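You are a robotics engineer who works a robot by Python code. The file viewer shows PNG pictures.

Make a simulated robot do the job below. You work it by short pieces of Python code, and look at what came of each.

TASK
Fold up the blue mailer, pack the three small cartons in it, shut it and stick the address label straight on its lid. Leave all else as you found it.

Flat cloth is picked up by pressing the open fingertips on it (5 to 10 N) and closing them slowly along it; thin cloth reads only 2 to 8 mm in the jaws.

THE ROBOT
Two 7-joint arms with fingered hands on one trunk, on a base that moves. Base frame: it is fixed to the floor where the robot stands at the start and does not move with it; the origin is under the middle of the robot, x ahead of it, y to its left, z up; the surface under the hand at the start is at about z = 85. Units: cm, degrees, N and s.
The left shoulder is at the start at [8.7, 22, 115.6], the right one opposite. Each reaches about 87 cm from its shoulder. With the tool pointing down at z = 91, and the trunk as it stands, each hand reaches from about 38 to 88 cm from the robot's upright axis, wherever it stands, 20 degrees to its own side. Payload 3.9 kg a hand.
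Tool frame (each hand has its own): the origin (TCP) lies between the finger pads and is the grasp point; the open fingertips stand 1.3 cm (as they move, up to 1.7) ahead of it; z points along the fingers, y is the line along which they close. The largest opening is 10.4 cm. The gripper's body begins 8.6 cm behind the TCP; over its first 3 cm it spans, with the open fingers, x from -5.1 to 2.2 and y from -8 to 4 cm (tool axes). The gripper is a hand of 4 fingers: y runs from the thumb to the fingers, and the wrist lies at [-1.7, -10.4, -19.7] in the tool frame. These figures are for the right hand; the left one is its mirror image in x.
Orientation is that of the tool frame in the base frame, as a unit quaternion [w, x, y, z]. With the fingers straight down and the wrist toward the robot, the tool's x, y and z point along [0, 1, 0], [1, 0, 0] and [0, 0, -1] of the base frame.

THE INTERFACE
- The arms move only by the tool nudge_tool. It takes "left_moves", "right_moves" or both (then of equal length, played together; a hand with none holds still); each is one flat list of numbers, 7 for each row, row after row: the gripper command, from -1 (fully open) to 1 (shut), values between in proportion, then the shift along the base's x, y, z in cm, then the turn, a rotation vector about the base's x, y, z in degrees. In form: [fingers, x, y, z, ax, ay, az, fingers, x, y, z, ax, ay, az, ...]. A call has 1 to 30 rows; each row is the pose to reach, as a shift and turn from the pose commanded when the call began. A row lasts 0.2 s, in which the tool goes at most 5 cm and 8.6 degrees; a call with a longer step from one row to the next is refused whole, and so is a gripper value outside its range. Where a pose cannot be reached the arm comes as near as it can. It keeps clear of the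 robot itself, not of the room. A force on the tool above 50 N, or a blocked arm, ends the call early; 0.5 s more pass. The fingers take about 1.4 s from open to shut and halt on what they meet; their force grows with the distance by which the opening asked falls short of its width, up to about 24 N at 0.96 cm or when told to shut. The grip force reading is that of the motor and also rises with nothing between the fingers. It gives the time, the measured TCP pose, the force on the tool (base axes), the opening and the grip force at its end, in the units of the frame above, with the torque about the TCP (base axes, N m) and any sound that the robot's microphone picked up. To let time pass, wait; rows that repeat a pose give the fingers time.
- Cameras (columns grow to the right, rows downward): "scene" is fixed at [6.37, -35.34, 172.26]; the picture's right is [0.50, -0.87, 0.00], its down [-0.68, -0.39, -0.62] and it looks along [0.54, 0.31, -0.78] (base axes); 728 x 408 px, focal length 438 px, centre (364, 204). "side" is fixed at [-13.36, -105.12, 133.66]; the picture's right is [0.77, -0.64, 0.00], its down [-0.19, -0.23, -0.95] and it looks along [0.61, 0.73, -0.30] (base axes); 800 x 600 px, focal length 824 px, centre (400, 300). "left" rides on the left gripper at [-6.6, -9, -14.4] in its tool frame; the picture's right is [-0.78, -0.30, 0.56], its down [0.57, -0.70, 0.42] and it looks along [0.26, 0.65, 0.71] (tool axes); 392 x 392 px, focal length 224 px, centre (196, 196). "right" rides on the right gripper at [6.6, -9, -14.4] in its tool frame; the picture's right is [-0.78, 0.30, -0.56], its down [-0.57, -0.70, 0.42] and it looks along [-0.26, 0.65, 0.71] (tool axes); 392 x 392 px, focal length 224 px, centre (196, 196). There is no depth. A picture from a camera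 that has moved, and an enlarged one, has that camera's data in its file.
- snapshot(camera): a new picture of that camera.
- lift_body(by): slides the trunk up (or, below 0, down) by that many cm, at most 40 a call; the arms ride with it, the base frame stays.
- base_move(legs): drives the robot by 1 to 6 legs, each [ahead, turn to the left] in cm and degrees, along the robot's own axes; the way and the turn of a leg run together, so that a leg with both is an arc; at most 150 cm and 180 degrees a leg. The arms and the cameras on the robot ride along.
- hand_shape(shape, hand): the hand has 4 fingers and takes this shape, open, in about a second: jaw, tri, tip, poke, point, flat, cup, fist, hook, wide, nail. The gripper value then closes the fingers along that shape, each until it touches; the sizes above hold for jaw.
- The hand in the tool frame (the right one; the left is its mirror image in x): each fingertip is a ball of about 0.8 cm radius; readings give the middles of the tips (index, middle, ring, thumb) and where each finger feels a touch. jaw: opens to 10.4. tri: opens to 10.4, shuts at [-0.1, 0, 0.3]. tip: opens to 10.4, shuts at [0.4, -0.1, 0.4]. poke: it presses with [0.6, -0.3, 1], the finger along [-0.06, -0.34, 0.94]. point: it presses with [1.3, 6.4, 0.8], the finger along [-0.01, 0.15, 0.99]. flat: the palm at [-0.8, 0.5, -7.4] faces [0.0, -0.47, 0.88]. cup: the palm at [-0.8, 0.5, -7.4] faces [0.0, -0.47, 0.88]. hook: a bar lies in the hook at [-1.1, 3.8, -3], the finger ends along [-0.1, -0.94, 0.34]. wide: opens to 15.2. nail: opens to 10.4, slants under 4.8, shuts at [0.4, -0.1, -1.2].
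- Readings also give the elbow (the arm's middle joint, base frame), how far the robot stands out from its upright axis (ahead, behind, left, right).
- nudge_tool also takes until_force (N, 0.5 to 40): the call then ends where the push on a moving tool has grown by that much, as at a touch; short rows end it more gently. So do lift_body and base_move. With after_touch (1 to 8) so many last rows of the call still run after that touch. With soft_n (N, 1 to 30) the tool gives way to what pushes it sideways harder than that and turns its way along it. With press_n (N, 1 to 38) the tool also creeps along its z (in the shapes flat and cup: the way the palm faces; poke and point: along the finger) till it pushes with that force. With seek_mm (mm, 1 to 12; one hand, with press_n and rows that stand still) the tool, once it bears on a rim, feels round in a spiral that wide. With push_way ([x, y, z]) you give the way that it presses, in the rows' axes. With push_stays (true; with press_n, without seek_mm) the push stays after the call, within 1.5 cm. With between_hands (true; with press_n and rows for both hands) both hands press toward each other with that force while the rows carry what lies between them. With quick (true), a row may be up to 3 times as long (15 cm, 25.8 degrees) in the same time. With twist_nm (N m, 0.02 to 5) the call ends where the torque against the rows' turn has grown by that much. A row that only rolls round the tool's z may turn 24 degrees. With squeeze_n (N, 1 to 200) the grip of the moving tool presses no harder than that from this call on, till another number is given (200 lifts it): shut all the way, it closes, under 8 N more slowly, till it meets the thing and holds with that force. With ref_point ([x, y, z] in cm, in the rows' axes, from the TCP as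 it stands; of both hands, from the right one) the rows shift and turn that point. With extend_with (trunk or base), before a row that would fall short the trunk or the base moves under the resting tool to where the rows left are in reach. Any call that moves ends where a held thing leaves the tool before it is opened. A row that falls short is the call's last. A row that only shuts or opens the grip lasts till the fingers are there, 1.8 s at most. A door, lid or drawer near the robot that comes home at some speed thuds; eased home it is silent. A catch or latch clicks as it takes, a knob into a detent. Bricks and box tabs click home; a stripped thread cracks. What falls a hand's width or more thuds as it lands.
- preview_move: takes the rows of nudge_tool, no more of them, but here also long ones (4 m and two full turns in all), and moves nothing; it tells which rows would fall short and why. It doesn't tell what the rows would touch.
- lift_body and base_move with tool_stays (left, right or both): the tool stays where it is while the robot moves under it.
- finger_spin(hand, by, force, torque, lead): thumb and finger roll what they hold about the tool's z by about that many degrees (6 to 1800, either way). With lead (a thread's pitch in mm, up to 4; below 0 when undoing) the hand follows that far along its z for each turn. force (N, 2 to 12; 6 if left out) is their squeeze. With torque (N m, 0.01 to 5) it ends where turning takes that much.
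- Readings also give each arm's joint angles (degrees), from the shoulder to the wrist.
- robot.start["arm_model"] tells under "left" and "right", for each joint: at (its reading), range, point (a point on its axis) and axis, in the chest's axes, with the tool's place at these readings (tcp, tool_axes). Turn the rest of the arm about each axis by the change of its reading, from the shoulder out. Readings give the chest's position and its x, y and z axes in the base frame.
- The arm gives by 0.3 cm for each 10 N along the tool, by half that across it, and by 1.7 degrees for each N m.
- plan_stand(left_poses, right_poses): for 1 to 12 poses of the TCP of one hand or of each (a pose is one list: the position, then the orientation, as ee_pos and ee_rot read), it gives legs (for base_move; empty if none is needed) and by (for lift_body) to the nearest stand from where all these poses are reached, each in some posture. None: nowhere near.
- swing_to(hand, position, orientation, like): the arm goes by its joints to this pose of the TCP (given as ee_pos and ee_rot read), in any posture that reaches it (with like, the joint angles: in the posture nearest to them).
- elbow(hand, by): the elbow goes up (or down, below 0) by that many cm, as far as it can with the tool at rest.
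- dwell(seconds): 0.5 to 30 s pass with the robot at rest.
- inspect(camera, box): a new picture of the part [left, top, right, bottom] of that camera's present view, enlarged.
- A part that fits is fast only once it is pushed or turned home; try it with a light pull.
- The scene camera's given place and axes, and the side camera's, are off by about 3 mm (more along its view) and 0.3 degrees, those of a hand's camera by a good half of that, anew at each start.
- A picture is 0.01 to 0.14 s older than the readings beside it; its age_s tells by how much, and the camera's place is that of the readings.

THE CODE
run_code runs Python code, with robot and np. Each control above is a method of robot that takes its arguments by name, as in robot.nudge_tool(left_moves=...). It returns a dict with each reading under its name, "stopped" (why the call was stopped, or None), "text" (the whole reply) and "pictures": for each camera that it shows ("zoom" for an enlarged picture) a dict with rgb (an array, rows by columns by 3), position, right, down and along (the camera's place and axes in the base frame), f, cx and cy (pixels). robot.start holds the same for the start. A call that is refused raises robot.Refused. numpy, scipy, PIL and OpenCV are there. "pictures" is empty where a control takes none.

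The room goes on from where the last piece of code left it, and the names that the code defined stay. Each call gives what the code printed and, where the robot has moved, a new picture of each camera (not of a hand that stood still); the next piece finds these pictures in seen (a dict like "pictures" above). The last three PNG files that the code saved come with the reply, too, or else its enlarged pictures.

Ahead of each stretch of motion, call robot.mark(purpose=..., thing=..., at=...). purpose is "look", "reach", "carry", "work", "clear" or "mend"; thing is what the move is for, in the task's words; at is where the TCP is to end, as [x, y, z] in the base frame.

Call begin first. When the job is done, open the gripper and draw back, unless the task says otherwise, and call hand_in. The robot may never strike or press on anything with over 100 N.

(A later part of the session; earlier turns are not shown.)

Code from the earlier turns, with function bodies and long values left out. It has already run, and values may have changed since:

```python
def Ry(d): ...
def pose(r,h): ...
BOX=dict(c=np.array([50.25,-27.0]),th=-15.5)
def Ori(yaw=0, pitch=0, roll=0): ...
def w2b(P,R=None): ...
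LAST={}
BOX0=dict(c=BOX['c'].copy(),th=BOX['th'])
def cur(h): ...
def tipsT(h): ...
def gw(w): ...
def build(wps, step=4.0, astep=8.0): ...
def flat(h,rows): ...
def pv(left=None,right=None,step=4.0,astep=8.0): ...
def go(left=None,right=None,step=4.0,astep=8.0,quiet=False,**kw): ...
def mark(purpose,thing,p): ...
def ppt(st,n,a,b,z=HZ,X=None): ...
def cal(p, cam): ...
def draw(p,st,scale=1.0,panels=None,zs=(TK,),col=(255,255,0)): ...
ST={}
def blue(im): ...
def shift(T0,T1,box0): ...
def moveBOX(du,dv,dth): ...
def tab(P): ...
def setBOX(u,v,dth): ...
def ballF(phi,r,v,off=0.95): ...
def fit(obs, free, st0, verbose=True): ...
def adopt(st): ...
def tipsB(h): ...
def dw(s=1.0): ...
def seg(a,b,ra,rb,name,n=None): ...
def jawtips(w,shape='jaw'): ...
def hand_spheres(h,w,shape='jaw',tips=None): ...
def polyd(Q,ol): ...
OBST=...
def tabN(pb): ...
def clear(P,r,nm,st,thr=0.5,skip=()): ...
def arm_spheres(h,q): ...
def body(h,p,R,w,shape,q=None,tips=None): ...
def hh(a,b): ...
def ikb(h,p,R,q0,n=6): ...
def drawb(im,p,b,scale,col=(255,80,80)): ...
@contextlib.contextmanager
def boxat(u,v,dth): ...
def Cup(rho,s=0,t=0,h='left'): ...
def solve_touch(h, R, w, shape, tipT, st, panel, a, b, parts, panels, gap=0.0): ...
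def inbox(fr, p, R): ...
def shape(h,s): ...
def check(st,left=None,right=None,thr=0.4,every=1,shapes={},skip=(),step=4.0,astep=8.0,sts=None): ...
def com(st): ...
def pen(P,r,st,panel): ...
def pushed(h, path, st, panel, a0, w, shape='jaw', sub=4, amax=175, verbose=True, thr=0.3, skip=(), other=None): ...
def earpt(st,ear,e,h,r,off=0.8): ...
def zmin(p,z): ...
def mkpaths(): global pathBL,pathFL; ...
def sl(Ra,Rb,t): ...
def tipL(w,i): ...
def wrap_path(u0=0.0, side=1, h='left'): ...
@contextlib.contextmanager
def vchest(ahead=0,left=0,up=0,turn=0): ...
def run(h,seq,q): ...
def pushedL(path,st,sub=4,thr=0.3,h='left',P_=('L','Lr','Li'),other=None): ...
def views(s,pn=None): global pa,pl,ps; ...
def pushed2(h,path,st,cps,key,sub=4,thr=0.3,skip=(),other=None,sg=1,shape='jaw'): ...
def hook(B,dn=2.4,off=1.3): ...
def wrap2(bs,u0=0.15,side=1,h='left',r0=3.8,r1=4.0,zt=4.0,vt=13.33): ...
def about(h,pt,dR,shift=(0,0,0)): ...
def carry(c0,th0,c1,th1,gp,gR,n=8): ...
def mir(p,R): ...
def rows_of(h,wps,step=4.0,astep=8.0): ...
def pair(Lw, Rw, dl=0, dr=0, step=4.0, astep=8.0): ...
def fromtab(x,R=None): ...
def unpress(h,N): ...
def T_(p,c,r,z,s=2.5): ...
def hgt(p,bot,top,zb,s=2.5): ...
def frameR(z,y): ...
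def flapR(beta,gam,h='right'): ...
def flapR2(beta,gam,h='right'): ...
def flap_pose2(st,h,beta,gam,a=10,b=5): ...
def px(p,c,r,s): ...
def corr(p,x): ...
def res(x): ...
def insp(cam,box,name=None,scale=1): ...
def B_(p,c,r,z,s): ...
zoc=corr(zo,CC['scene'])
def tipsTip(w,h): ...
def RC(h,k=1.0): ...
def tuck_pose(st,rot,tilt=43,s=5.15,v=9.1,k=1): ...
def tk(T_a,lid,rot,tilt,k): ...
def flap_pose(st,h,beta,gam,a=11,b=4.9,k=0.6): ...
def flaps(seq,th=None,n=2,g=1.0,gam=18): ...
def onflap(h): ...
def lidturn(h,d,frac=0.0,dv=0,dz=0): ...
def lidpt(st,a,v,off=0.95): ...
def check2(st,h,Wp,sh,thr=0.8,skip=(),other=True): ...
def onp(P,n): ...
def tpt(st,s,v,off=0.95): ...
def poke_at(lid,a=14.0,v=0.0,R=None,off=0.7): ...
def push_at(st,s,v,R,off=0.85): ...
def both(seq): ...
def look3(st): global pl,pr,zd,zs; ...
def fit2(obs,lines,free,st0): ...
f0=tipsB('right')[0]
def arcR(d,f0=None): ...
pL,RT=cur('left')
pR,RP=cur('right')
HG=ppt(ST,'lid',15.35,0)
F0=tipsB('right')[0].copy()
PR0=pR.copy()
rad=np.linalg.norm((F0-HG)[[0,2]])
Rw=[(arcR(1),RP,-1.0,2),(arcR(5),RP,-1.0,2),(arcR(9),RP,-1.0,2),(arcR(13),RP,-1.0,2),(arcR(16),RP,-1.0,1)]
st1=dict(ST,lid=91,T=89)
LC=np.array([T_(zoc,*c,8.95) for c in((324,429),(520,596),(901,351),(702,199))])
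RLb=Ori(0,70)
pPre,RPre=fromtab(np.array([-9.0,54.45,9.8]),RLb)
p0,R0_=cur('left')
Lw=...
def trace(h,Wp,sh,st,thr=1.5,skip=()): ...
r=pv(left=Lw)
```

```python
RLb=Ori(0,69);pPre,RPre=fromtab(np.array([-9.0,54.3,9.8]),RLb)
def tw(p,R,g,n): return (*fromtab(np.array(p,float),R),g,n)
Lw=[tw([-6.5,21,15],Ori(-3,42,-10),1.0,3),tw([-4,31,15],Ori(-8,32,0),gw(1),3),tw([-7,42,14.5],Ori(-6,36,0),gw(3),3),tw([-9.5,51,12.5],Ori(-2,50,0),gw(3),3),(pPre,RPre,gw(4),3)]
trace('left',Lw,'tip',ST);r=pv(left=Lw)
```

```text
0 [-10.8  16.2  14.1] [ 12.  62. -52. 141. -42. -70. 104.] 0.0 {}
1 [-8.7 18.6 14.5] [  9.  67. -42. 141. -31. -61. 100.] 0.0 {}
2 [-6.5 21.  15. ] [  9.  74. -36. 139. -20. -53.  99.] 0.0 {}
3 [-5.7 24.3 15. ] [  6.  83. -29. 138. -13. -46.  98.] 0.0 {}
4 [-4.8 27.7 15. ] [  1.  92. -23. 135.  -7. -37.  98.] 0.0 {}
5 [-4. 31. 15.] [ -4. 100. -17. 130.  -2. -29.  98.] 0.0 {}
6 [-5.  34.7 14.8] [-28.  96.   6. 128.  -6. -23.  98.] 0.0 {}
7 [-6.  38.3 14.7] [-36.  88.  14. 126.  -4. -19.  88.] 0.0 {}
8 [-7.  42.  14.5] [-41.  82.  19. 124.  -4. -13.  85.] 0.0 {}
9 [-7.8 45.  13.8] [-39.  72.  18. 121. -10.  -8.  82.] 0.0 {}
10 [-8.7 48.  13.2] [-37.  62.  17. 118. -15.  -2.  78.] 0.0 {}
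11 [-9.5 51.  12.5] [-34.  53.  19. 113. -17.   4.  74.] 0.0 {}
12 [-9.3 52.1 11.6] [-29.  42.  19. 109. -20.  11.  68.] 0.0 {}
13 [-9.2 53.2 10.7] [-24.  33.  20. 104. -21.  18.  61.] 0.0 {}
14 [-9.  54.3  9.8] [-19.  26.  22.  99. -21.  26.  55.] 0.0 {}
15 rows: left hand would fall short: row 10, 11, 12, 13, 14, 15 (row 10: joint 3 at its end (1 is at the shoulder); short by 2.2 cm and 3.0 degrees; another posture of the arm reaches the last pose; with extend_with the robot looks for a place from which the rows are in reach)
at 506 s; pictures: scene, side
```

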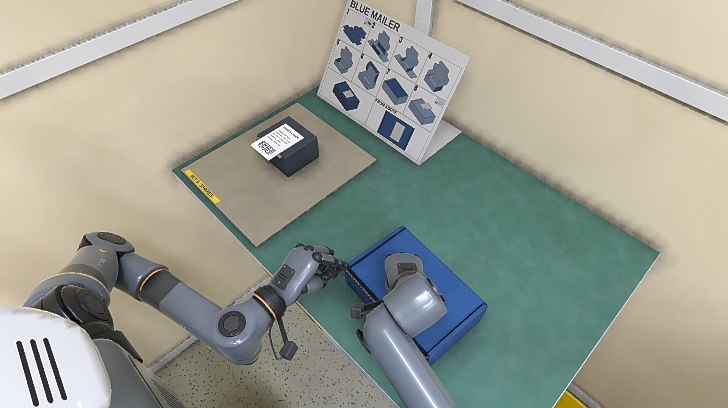

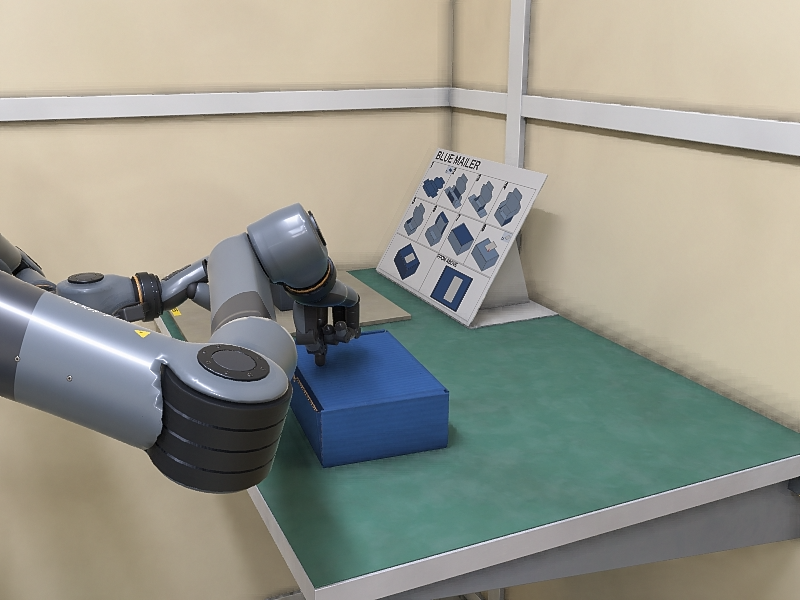

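```python
def pvq(**kw):
    wps={h:w for h,w in kw.items() if w};rows=build(wps,4,8);n=len(next(iter(rows.values())))
    r=robot.preview_move(**{h+'_moves':flat(h,rows[h][:30]) for h in rows});return n,' | '.join(l for l in r['text'].split('\n') if 'fingertips' not in l)[:170]
V={}
for uu in(0,6):
  for pit,yaw in((25,-10),(35,-25),(45,-10),(45,-35),(55,-25)):
    Lw=[tw([uu*0.5-5,20,15],Ori(yaw*0.4,(pit+52)/2,-9),1.0,3),tw([uu,30,15],Ori(yaw,pit,0),gw(1),3),tw([uu*0.3-6,42,14.5],Ori(yaw*0.8,pit+3,0),gw(3),4),tw([-9.5,51,12.5],Ori(yaw*0.3,(pit+69)/2+2,0),gw(3),3),(pPre,RPre,gw(4),3)]
    V[uu,pit,yaw]=Lw;print(uu,pit,yaw,pvq(left=Lw))
print(LAST['left_elbow'],tab(LAST['left_elbow']).round(1))
```

```text
0 25 -10 (16, 'left hand would fall short: row 11, 12, 13, 14, 15, 16 (row 11: joint 3 at its end (1 is at the shoulder); short by 1.8 cm and 4.0 degrees; another posture of the arm rea')
0 35 -25 (16, 'every row is in reach')
0 45 -10 (16, 'every row is in reach')
0 45 -35 (16, 'every row is in reach')
0 55 -25 (16, 'every row is in reach')
6 25 -10 (18, 'every row is in reach')
6 35 -25 (18, 'every row is in reach')
6 45 -10 (18, 'every row is in reach')
6 45 -35 (18, 'every row is in reach')
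6 55 -25 (18, 'left hand would fall short: row 8, 9, 10, 11, 12, 13, 14, 15, 16, 17, 18 (row 8: joint 7 at its end (1 is at the shoulder); short by 3.1 cm and 5.0 degrees; another postu')
[19.45, 31.35, 97.71] [-45.4  47.9  12.7]
at 506 s; pictures: scene, side
```

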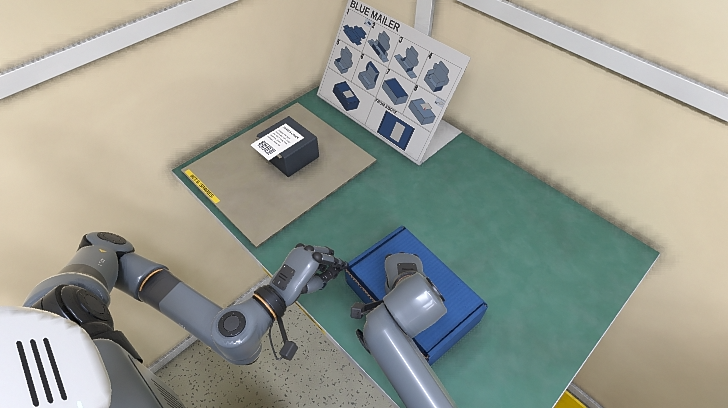

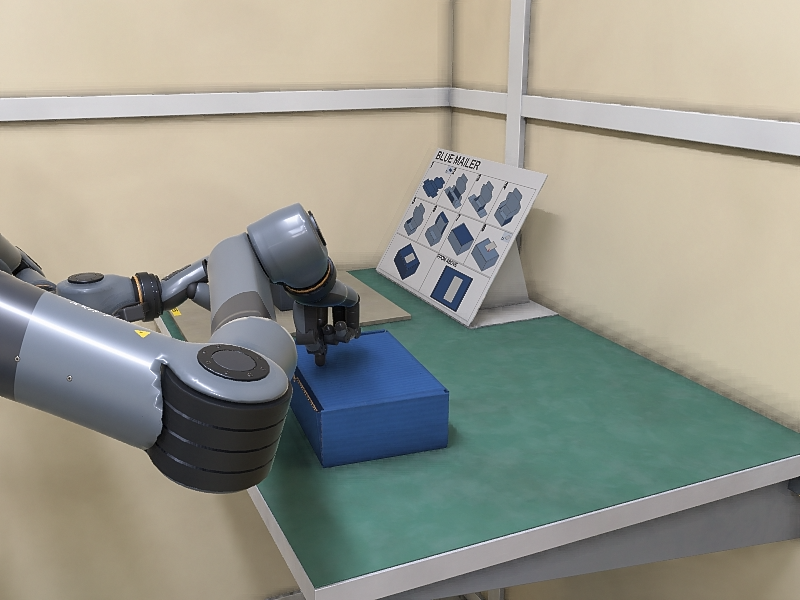

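```python
uu,pit,yaw=0.5,40,-20
Lw=[tw([uu*0.5-5,20,15],Ori(yaw*0.4,(pit+52)/2,-9),1.0,3),tw([uu,30,15],Ori(yaw,pit,0),gw(1),3),tw([uu*0.3-6,42,14.5],Ori(yaw*0.8,pit+3,0),gw(3),4),tw([-9.5,51,12.5],Ori(yaw*0.3,(pit+69)/2+2,0),gw(3),3),(pPre,RPre,gw(4),3)]
pR,RP=cur('right')
Rw=[(pR,RP,-1.0,5),(pR+[0,0,1.2],RP,-1.0,6),(pR+[0.6,-0.6,3.2],RP,-1.0,3),(pR+[2,-2.5,5],RP,-1.0,2)]
trace('left',Lw,'tip',ST);W=pair(Lw,Rw);print(pvq(**W))
if 'short' not in pvq(**W)[1]:
    mark('reach','address label',fromtab(np.array([-3.5,54.3,9.1])))
    r=go(**W)
    look3(ST)
```

```text
0 [-10.3  15.8  14.1] [ 13.  62. -52. 139. -43. -68. 106.] 0.0 {}
1 [-7.5 17.9 14.5] [ 11.  68. -44. 137. -35. -57. 104.] 0.0 {}
2 [-4.7 20.  15. ] [ 12.  74. -39. 134. -27. -46. 103.] 0.0 {}
3 [-3.  23.3 15. ] [  9.  81. -33. 129. -25. -34. 105.] 0.0 {}
4 [-1.2 26.7 15. ] [  7.  85. -28. 122. -24. -21. 105.] 0.0 {}
5 [ 0.5 30.  15. ] [  8.  86. -26. 115. -22.  -9. 103.] 0.0 {}
6 [-1.1 33.  14.9] [ -6.  84. -12. 114. -26.  -5. 104.] 0.0 {}
7 [-2.7 36.  14.7] [-16.  80.  -1. 114. -27.  -1. 102.] 0.0 {}
8 [-4.3 39.  14.6] [-24.  76.   7. 113. -28.   3. 100.] 0.0 {}
9 [-5.8 42.  14.5] [-29.  72.  13. 112. -28.   8.  98.] 0.0 {}
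10 [-7.1 45.  13.8] [-30.  61.  15. 111. -31.  10.  92.] 0.0 {}
11 [-8.3 48.  13.2] [-29.  51.  18. 109. -32.  14.  86.] 0.0 {}
12 [-9.5 51.  12.5] [-27.  42.  21. 107. -33.  18.  81.] 0.0 {}
13 [-9.3 52.1 11.6] [-24.  34.  22. 104. -33.  22.  75.] 0.0 {}
14 [-9.2 53.2 10.7] [-20.  28.  24. 101. -33.  25.  69.] 0.0 {}
15 [-9.  54.3  9.8] [-17.  22.  26.  97. -32.  29.  63.] 0.0 {}
(16, 'every row is in reach')
t 509.4 stopped: None
left p [-10.53  50.76   9.87] F [-0.1  0.5 -0.8] w 3.78 g 0.0 q [-13  17  31  95 -43  34  70]
    tips [[-9.03, 49.99, 12.3], [-15.08, 51.44, 11.11], [-16.08, 53.28, 11.17], [-11.26, 50.64, 7.12]]
right p [-2.24 -1.21 12.98] F [ 0.4 -0.1 -0.8] w 0.0 g 0.1 q [ 59  56 -54 122  61 -63  33]
    tips [[-2.81, -0.7, 12.75], [-1.82, -2.48, 17.48], [-0.53, -3.87, 18.29], [-3.14, -1.29, 17.03]]
  > left joints allow a turn about the tool's z of : [250.0, -180.0]
  > right joints allow a turn about the tool's z of : [160.0, -200.0]
at 509 s; pictures: scene, right, left, side, c.png, a.png, b.png
```

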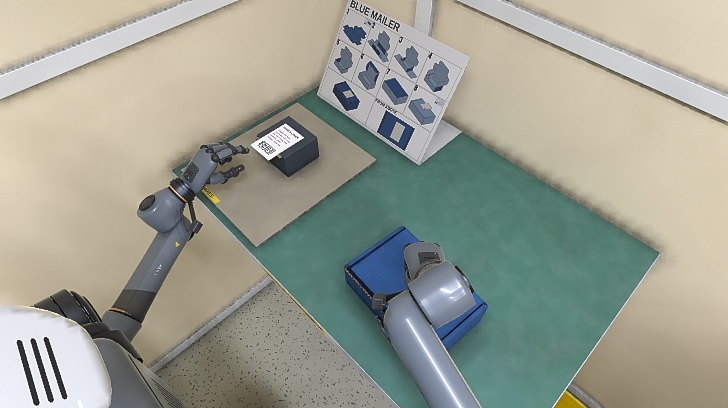

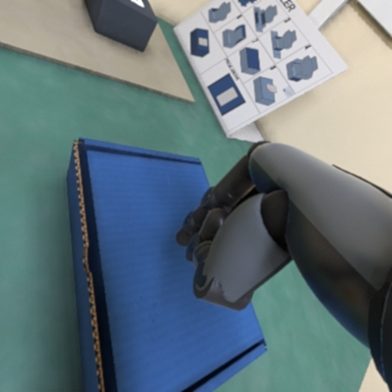

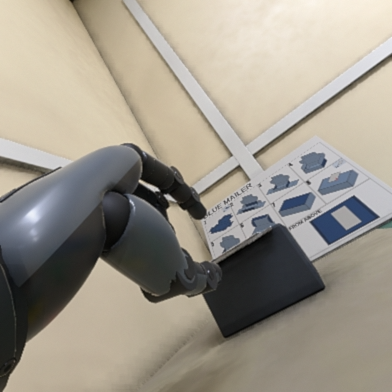

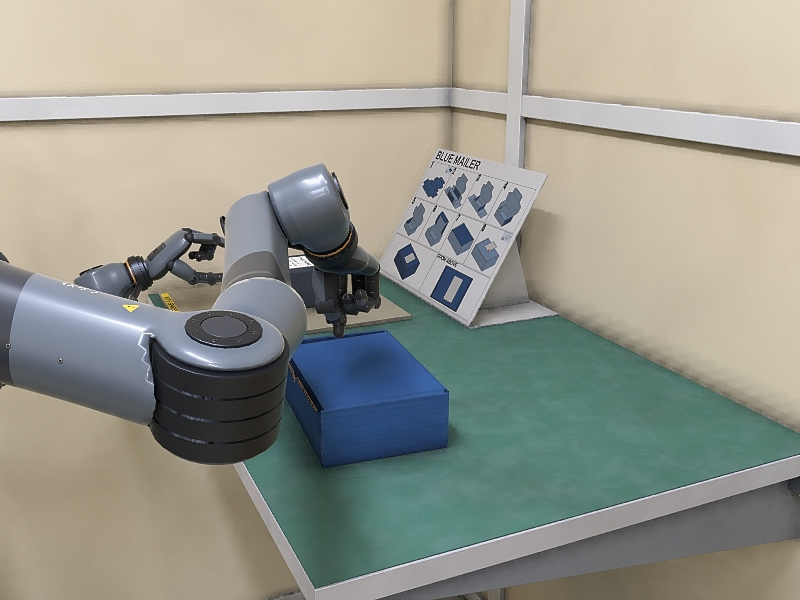

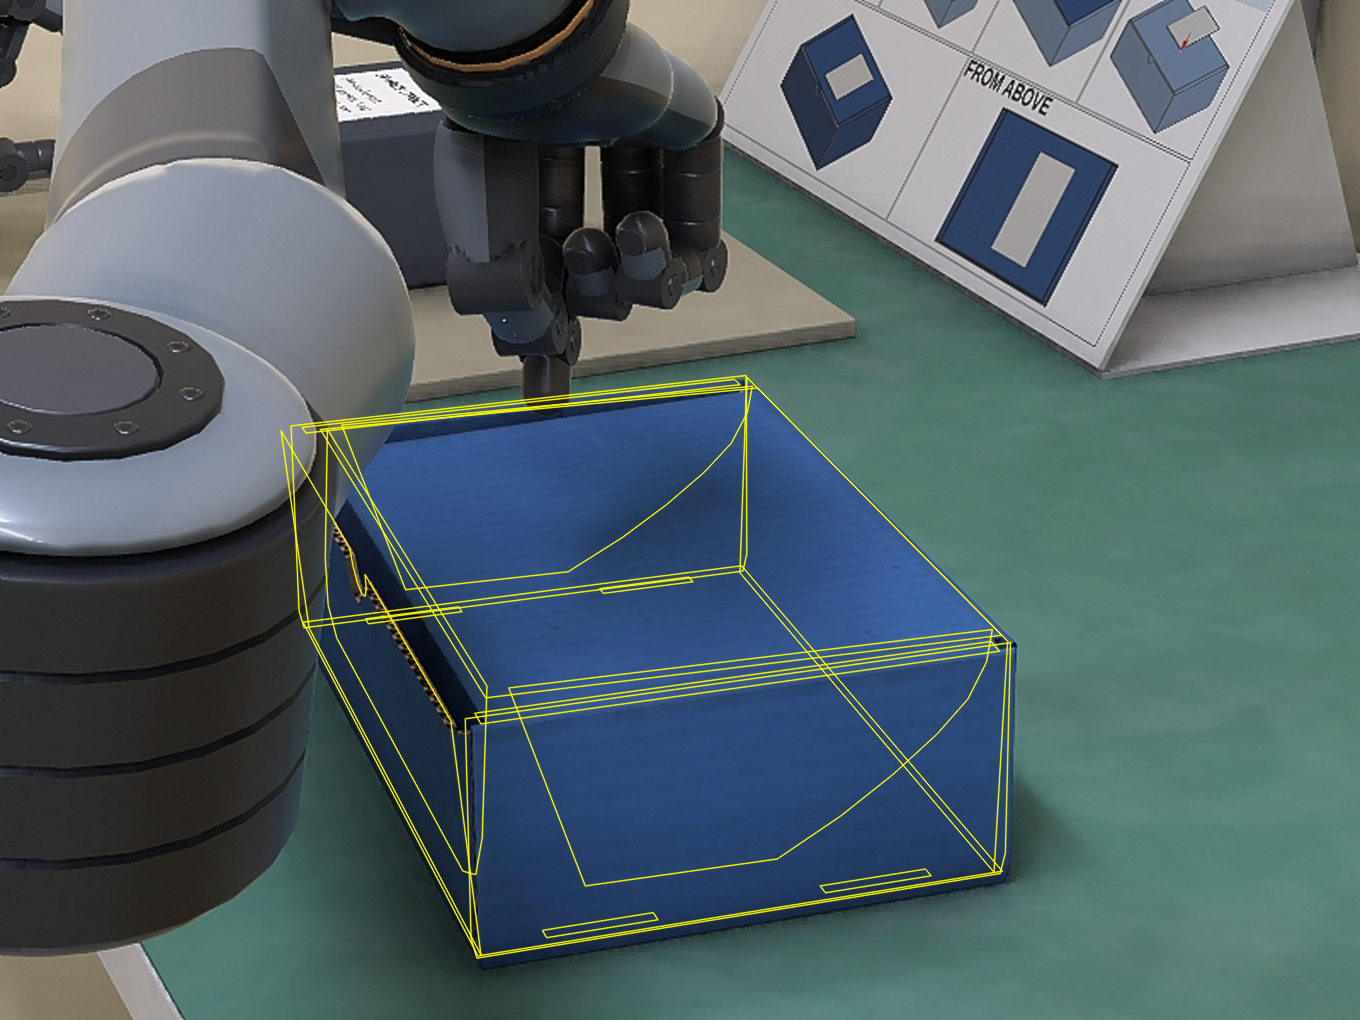

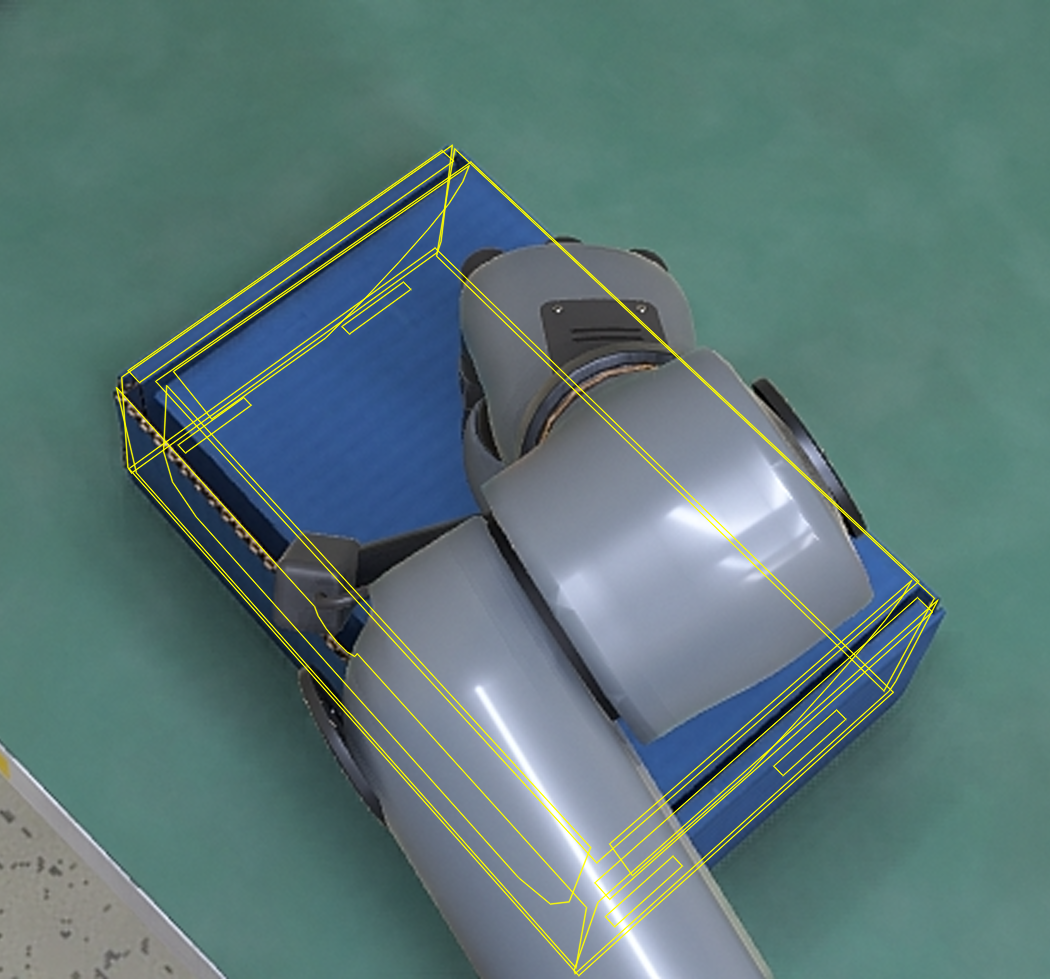

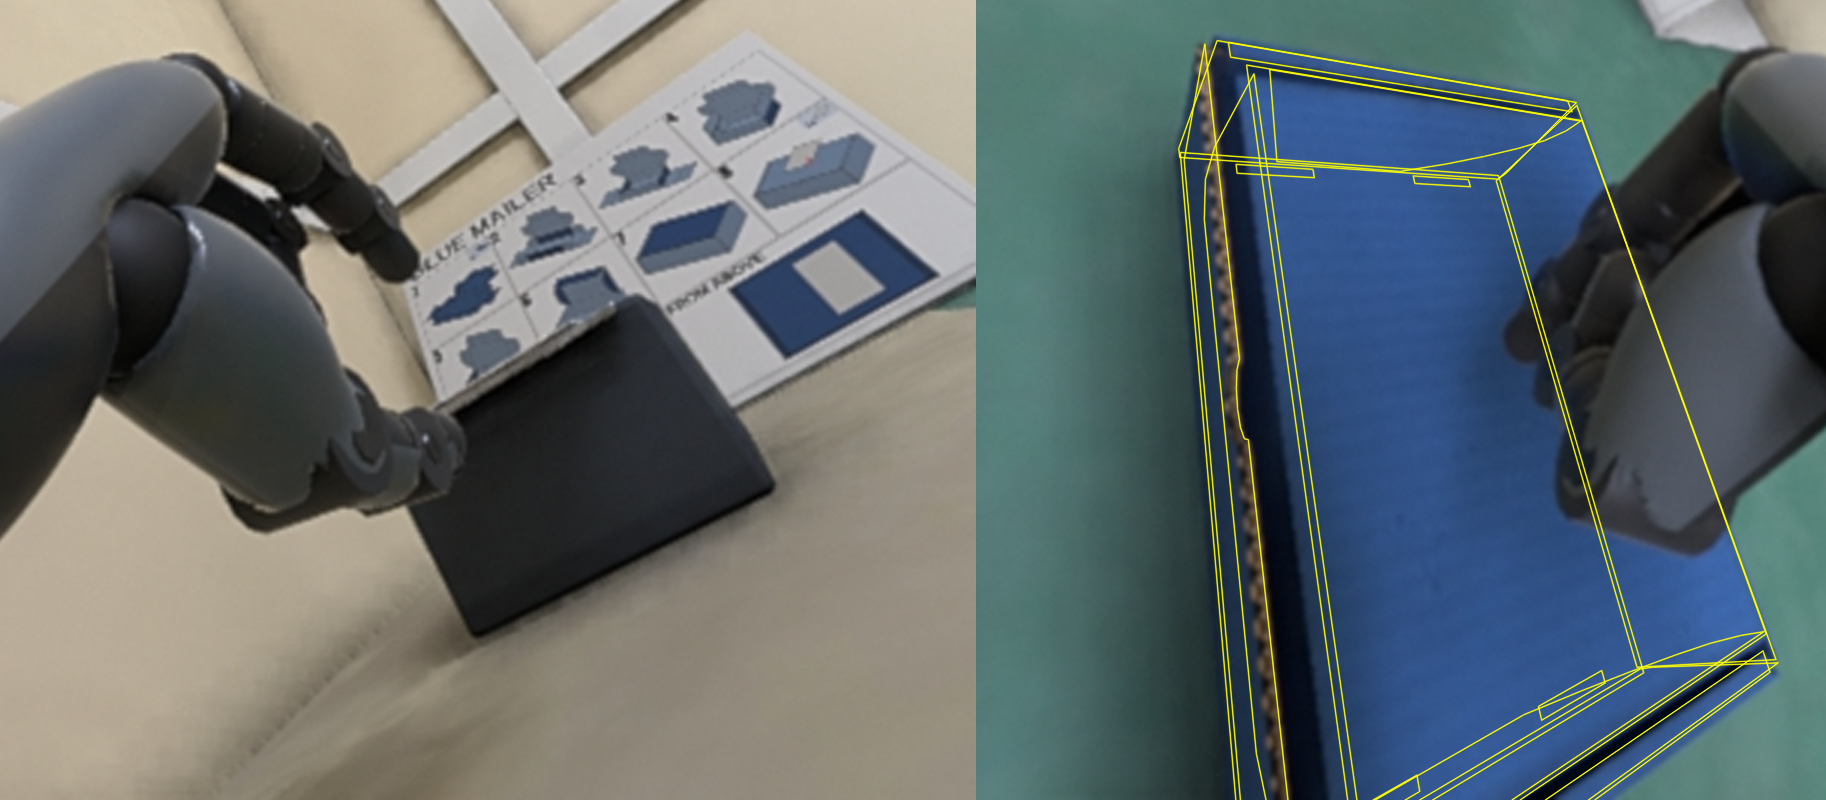

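```python
print(BOX,BOX0,ST)
pl=robot.snapshot(camera='left')['pictures']['left']
from PIL import Image
Image.fromarray(pl['rgb']).resize((1176,1176),Image.LANCZOS).save('/tmp/l0.png')
ps=robot.snapshot(camera='scene')['pictures']['scene']
Image.fromarray(ps['rgb']).resize((1456,816),Image.LANCZOS).save('/tmp/s0.png')
pd=robot.snapshot(camera='side')['pictures']['side']
Image.fromarray(pd['rgb']).resize((1600,1200),Image.LANCZOS).save('/tmp/d0.png')
```

```text
{'c': array([ 48.04540223, -23.257313  ]), 'th': np.float64(-20.813223150396688)} {'c': array([ 50.42126841, -26.94372271]), 'th': -15.5} {'F': np.float64(84.71230179551681), 'FL': 90, 'FR': 90, 'B': 88, 'lid': 91, 'DL': np.float64(86.48090761491034), 'BL': 90, 'L': 89.5, 'Lr': 88, 'Li': 91, 'BR': 90, 'R': 90, 'Rr': 88, 'Ri': 91, 'DR': np.float64(88.98549902522582), 'T': 88}
at 509 s; pictures: l0.png, s0.png, d0.png
```

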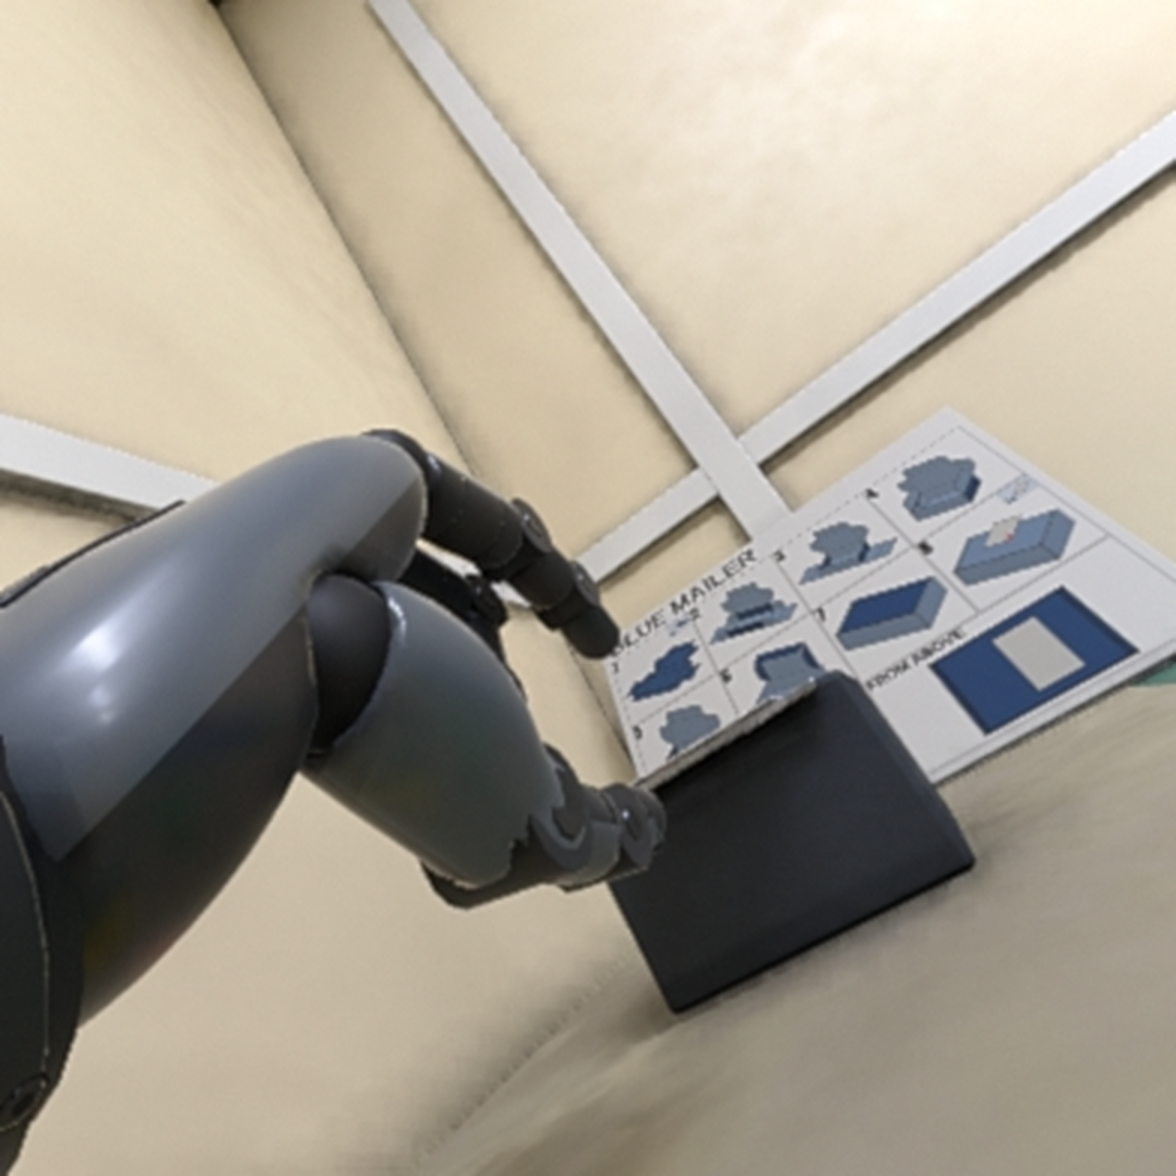

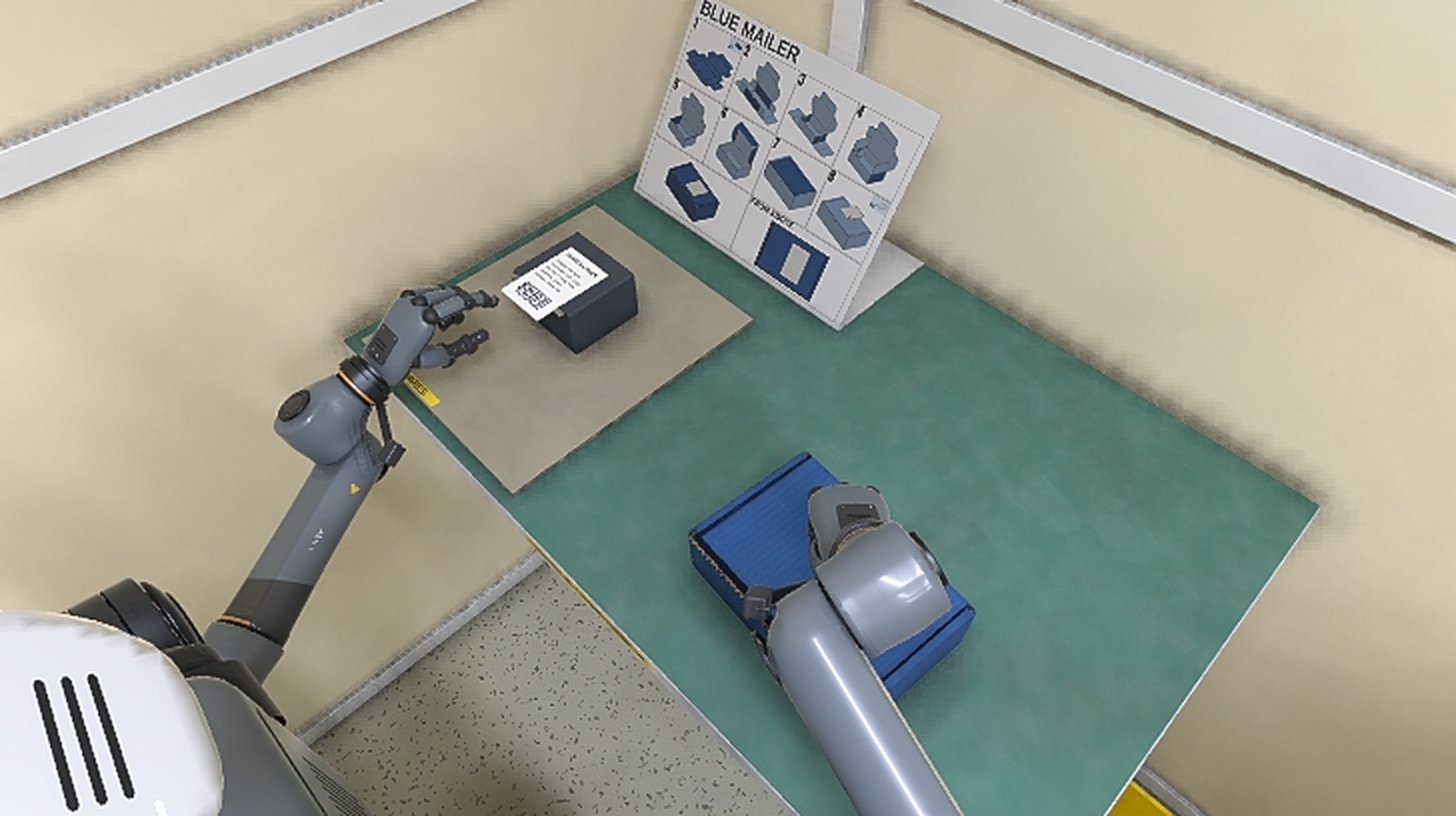

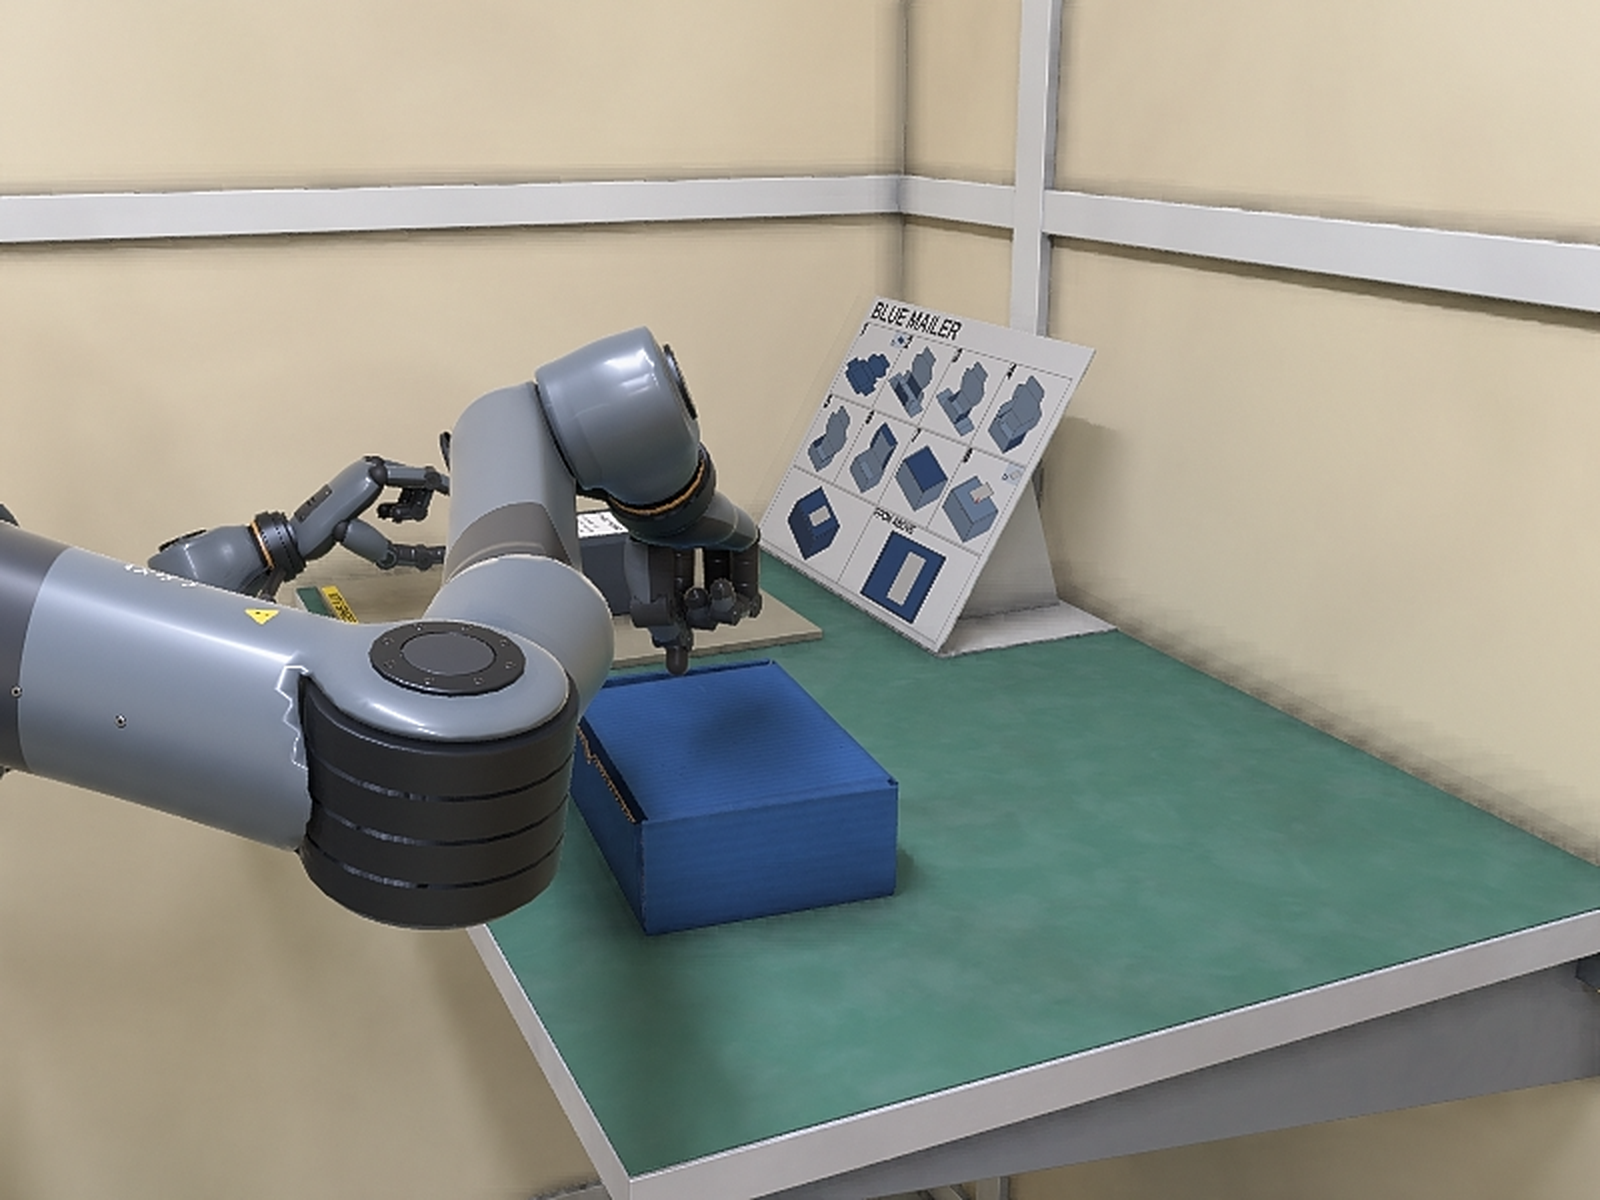

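```python
z1=insp('left',[285,150,365,230],'/tmp/z1.png')
z2=insp('left',[190,195,290,295],'/tmp/z2.png')
z3=insp('scene',[235,105,325,185],'/tmp/z3.png')
print(z1['rgb'].shape,z2['rgb'].shape,z3['rgb'].shape)
print(LAST['left_fingertips'],LAST.get('left_opening'))
print([k for k in LAST])
```

```text
(392, 392, 3) (392, 392, 3) (408, 728, 3)
[[-0.9, 2.78, 0.48], [1.07, -0.42, -4.62], [2.99, -0.66, -5.43], [-0.05, -2.83, 0.28]] None
['stopped', 'clock', 'left_ee_pos', 'left_ee_rot', 'left_contact_force', 'left_ft_torque', 'left_width', 'left_grip_force', 'left_shape', 'left_fingertips', 'left_joint angles', 'left_elbow', 'right_ee_pos', 'right_ee_rot', 'right_contact_force', 'right_ft_torque', 'right_width', 'right_grip_force', 'right_shape', 'right_fingertips', 'right_joint angles', 'right_elbow', 'trunk travel left (down, up)', 'robot x, y, heading', 'stands out', 'chest position', 'chest axes', "left joints allow a turn about the tool's z of", "right joints allow a turn about the tool's z of", 'left_mean force', 'left_still pressing with', 'left_touch', 'right_mean force', 'right_touch', 'stopped in row 5 (right hand)', 'right_still pressing with', 'stopped in row 2 (left hand)', 'heard', 'stopped in row 3 (left hand)', 'stopped in row 8 (right hand)']
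at 509 s; pictures: z1.png, z2.png, z3.png
```

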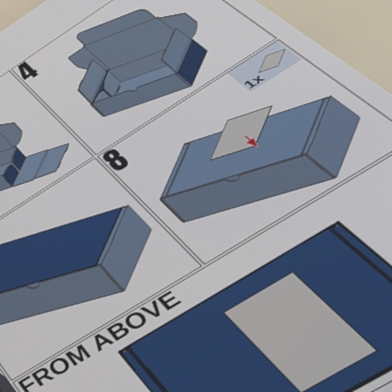

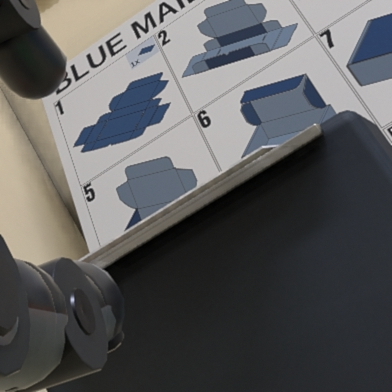

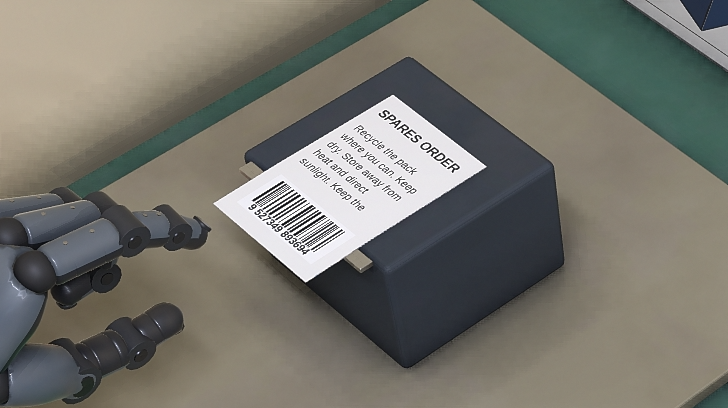

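```python
RLB=Ori(0,70)
mark('reach','address label',fromtab(np.array([-3.3,54.25,9.1])))
Wp=[tw((-7.5,54.25,9.4),RLB,0.0,3),tw((-5.2,54.25,9.15),RLB,0.3,3)]
print(pvq(left=Wp+[tw((-3.3,54.25,9.1),RLB,0.3,2)]))
r=shape('left','tri');print(r['left_fingertips'],r['left_width'])
r=go(left=Wp)
def tipsTab(h):
    P,Q=pose(LAST,h);return np.array([tab(P+Q@t) for t in tipsT(h)])
print(np.round(tipsTab('left'),2))
z2=insp('left',[170,180,300,310],'/tmp/z2.png',3)
z3=insp('scene',[235,105,325,185],'/tmp/z3.png',2)
```

```text
(8, 'every row is in reach')
[[-1.21, 5.79, 0.3], [1.04, 5.29, 0.53], [2.99, -0.66, -5.43], [0.05, -5.97, 0.11]] 9.43
t 512.4 stopped: None
left p [-6.72 51.03  9.36] F [-0.8 -0.5 -0.2] w 3.7 g 0.2 q [ -7  18  29  89 -43  34  67]
    tips [[-5.4, 50.15, 11.54], [-5.6, 52.26, 11.56], [-12.29, 53.54, 10.6], [-7.4, 50.94, 6.69]]
right p [-2.41 -1.31 13.  ] F [0.3 0.3 0. ] w 0.0 g 0.0 q [ 59  56 -54 122  61 -63  33]
    tips [[-2.98, -0.81, 12.77], [-1.98, -2.57, 17.5], [-0.69, -3.97, 18.31], [-3.3, -1.39, 17.05]]
  > left joints allow a turn about the tool's z of : [250.0, -190.0]
[[ -4.01  53.35  11.54]
 [ -4.01  55.47  11.56]
 [-10.55  57.37  10.6 ]
 [ -5.93  54.32   6.69]]
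at 512 s; pictures: scene, left, side, z2.png, z3.png
```

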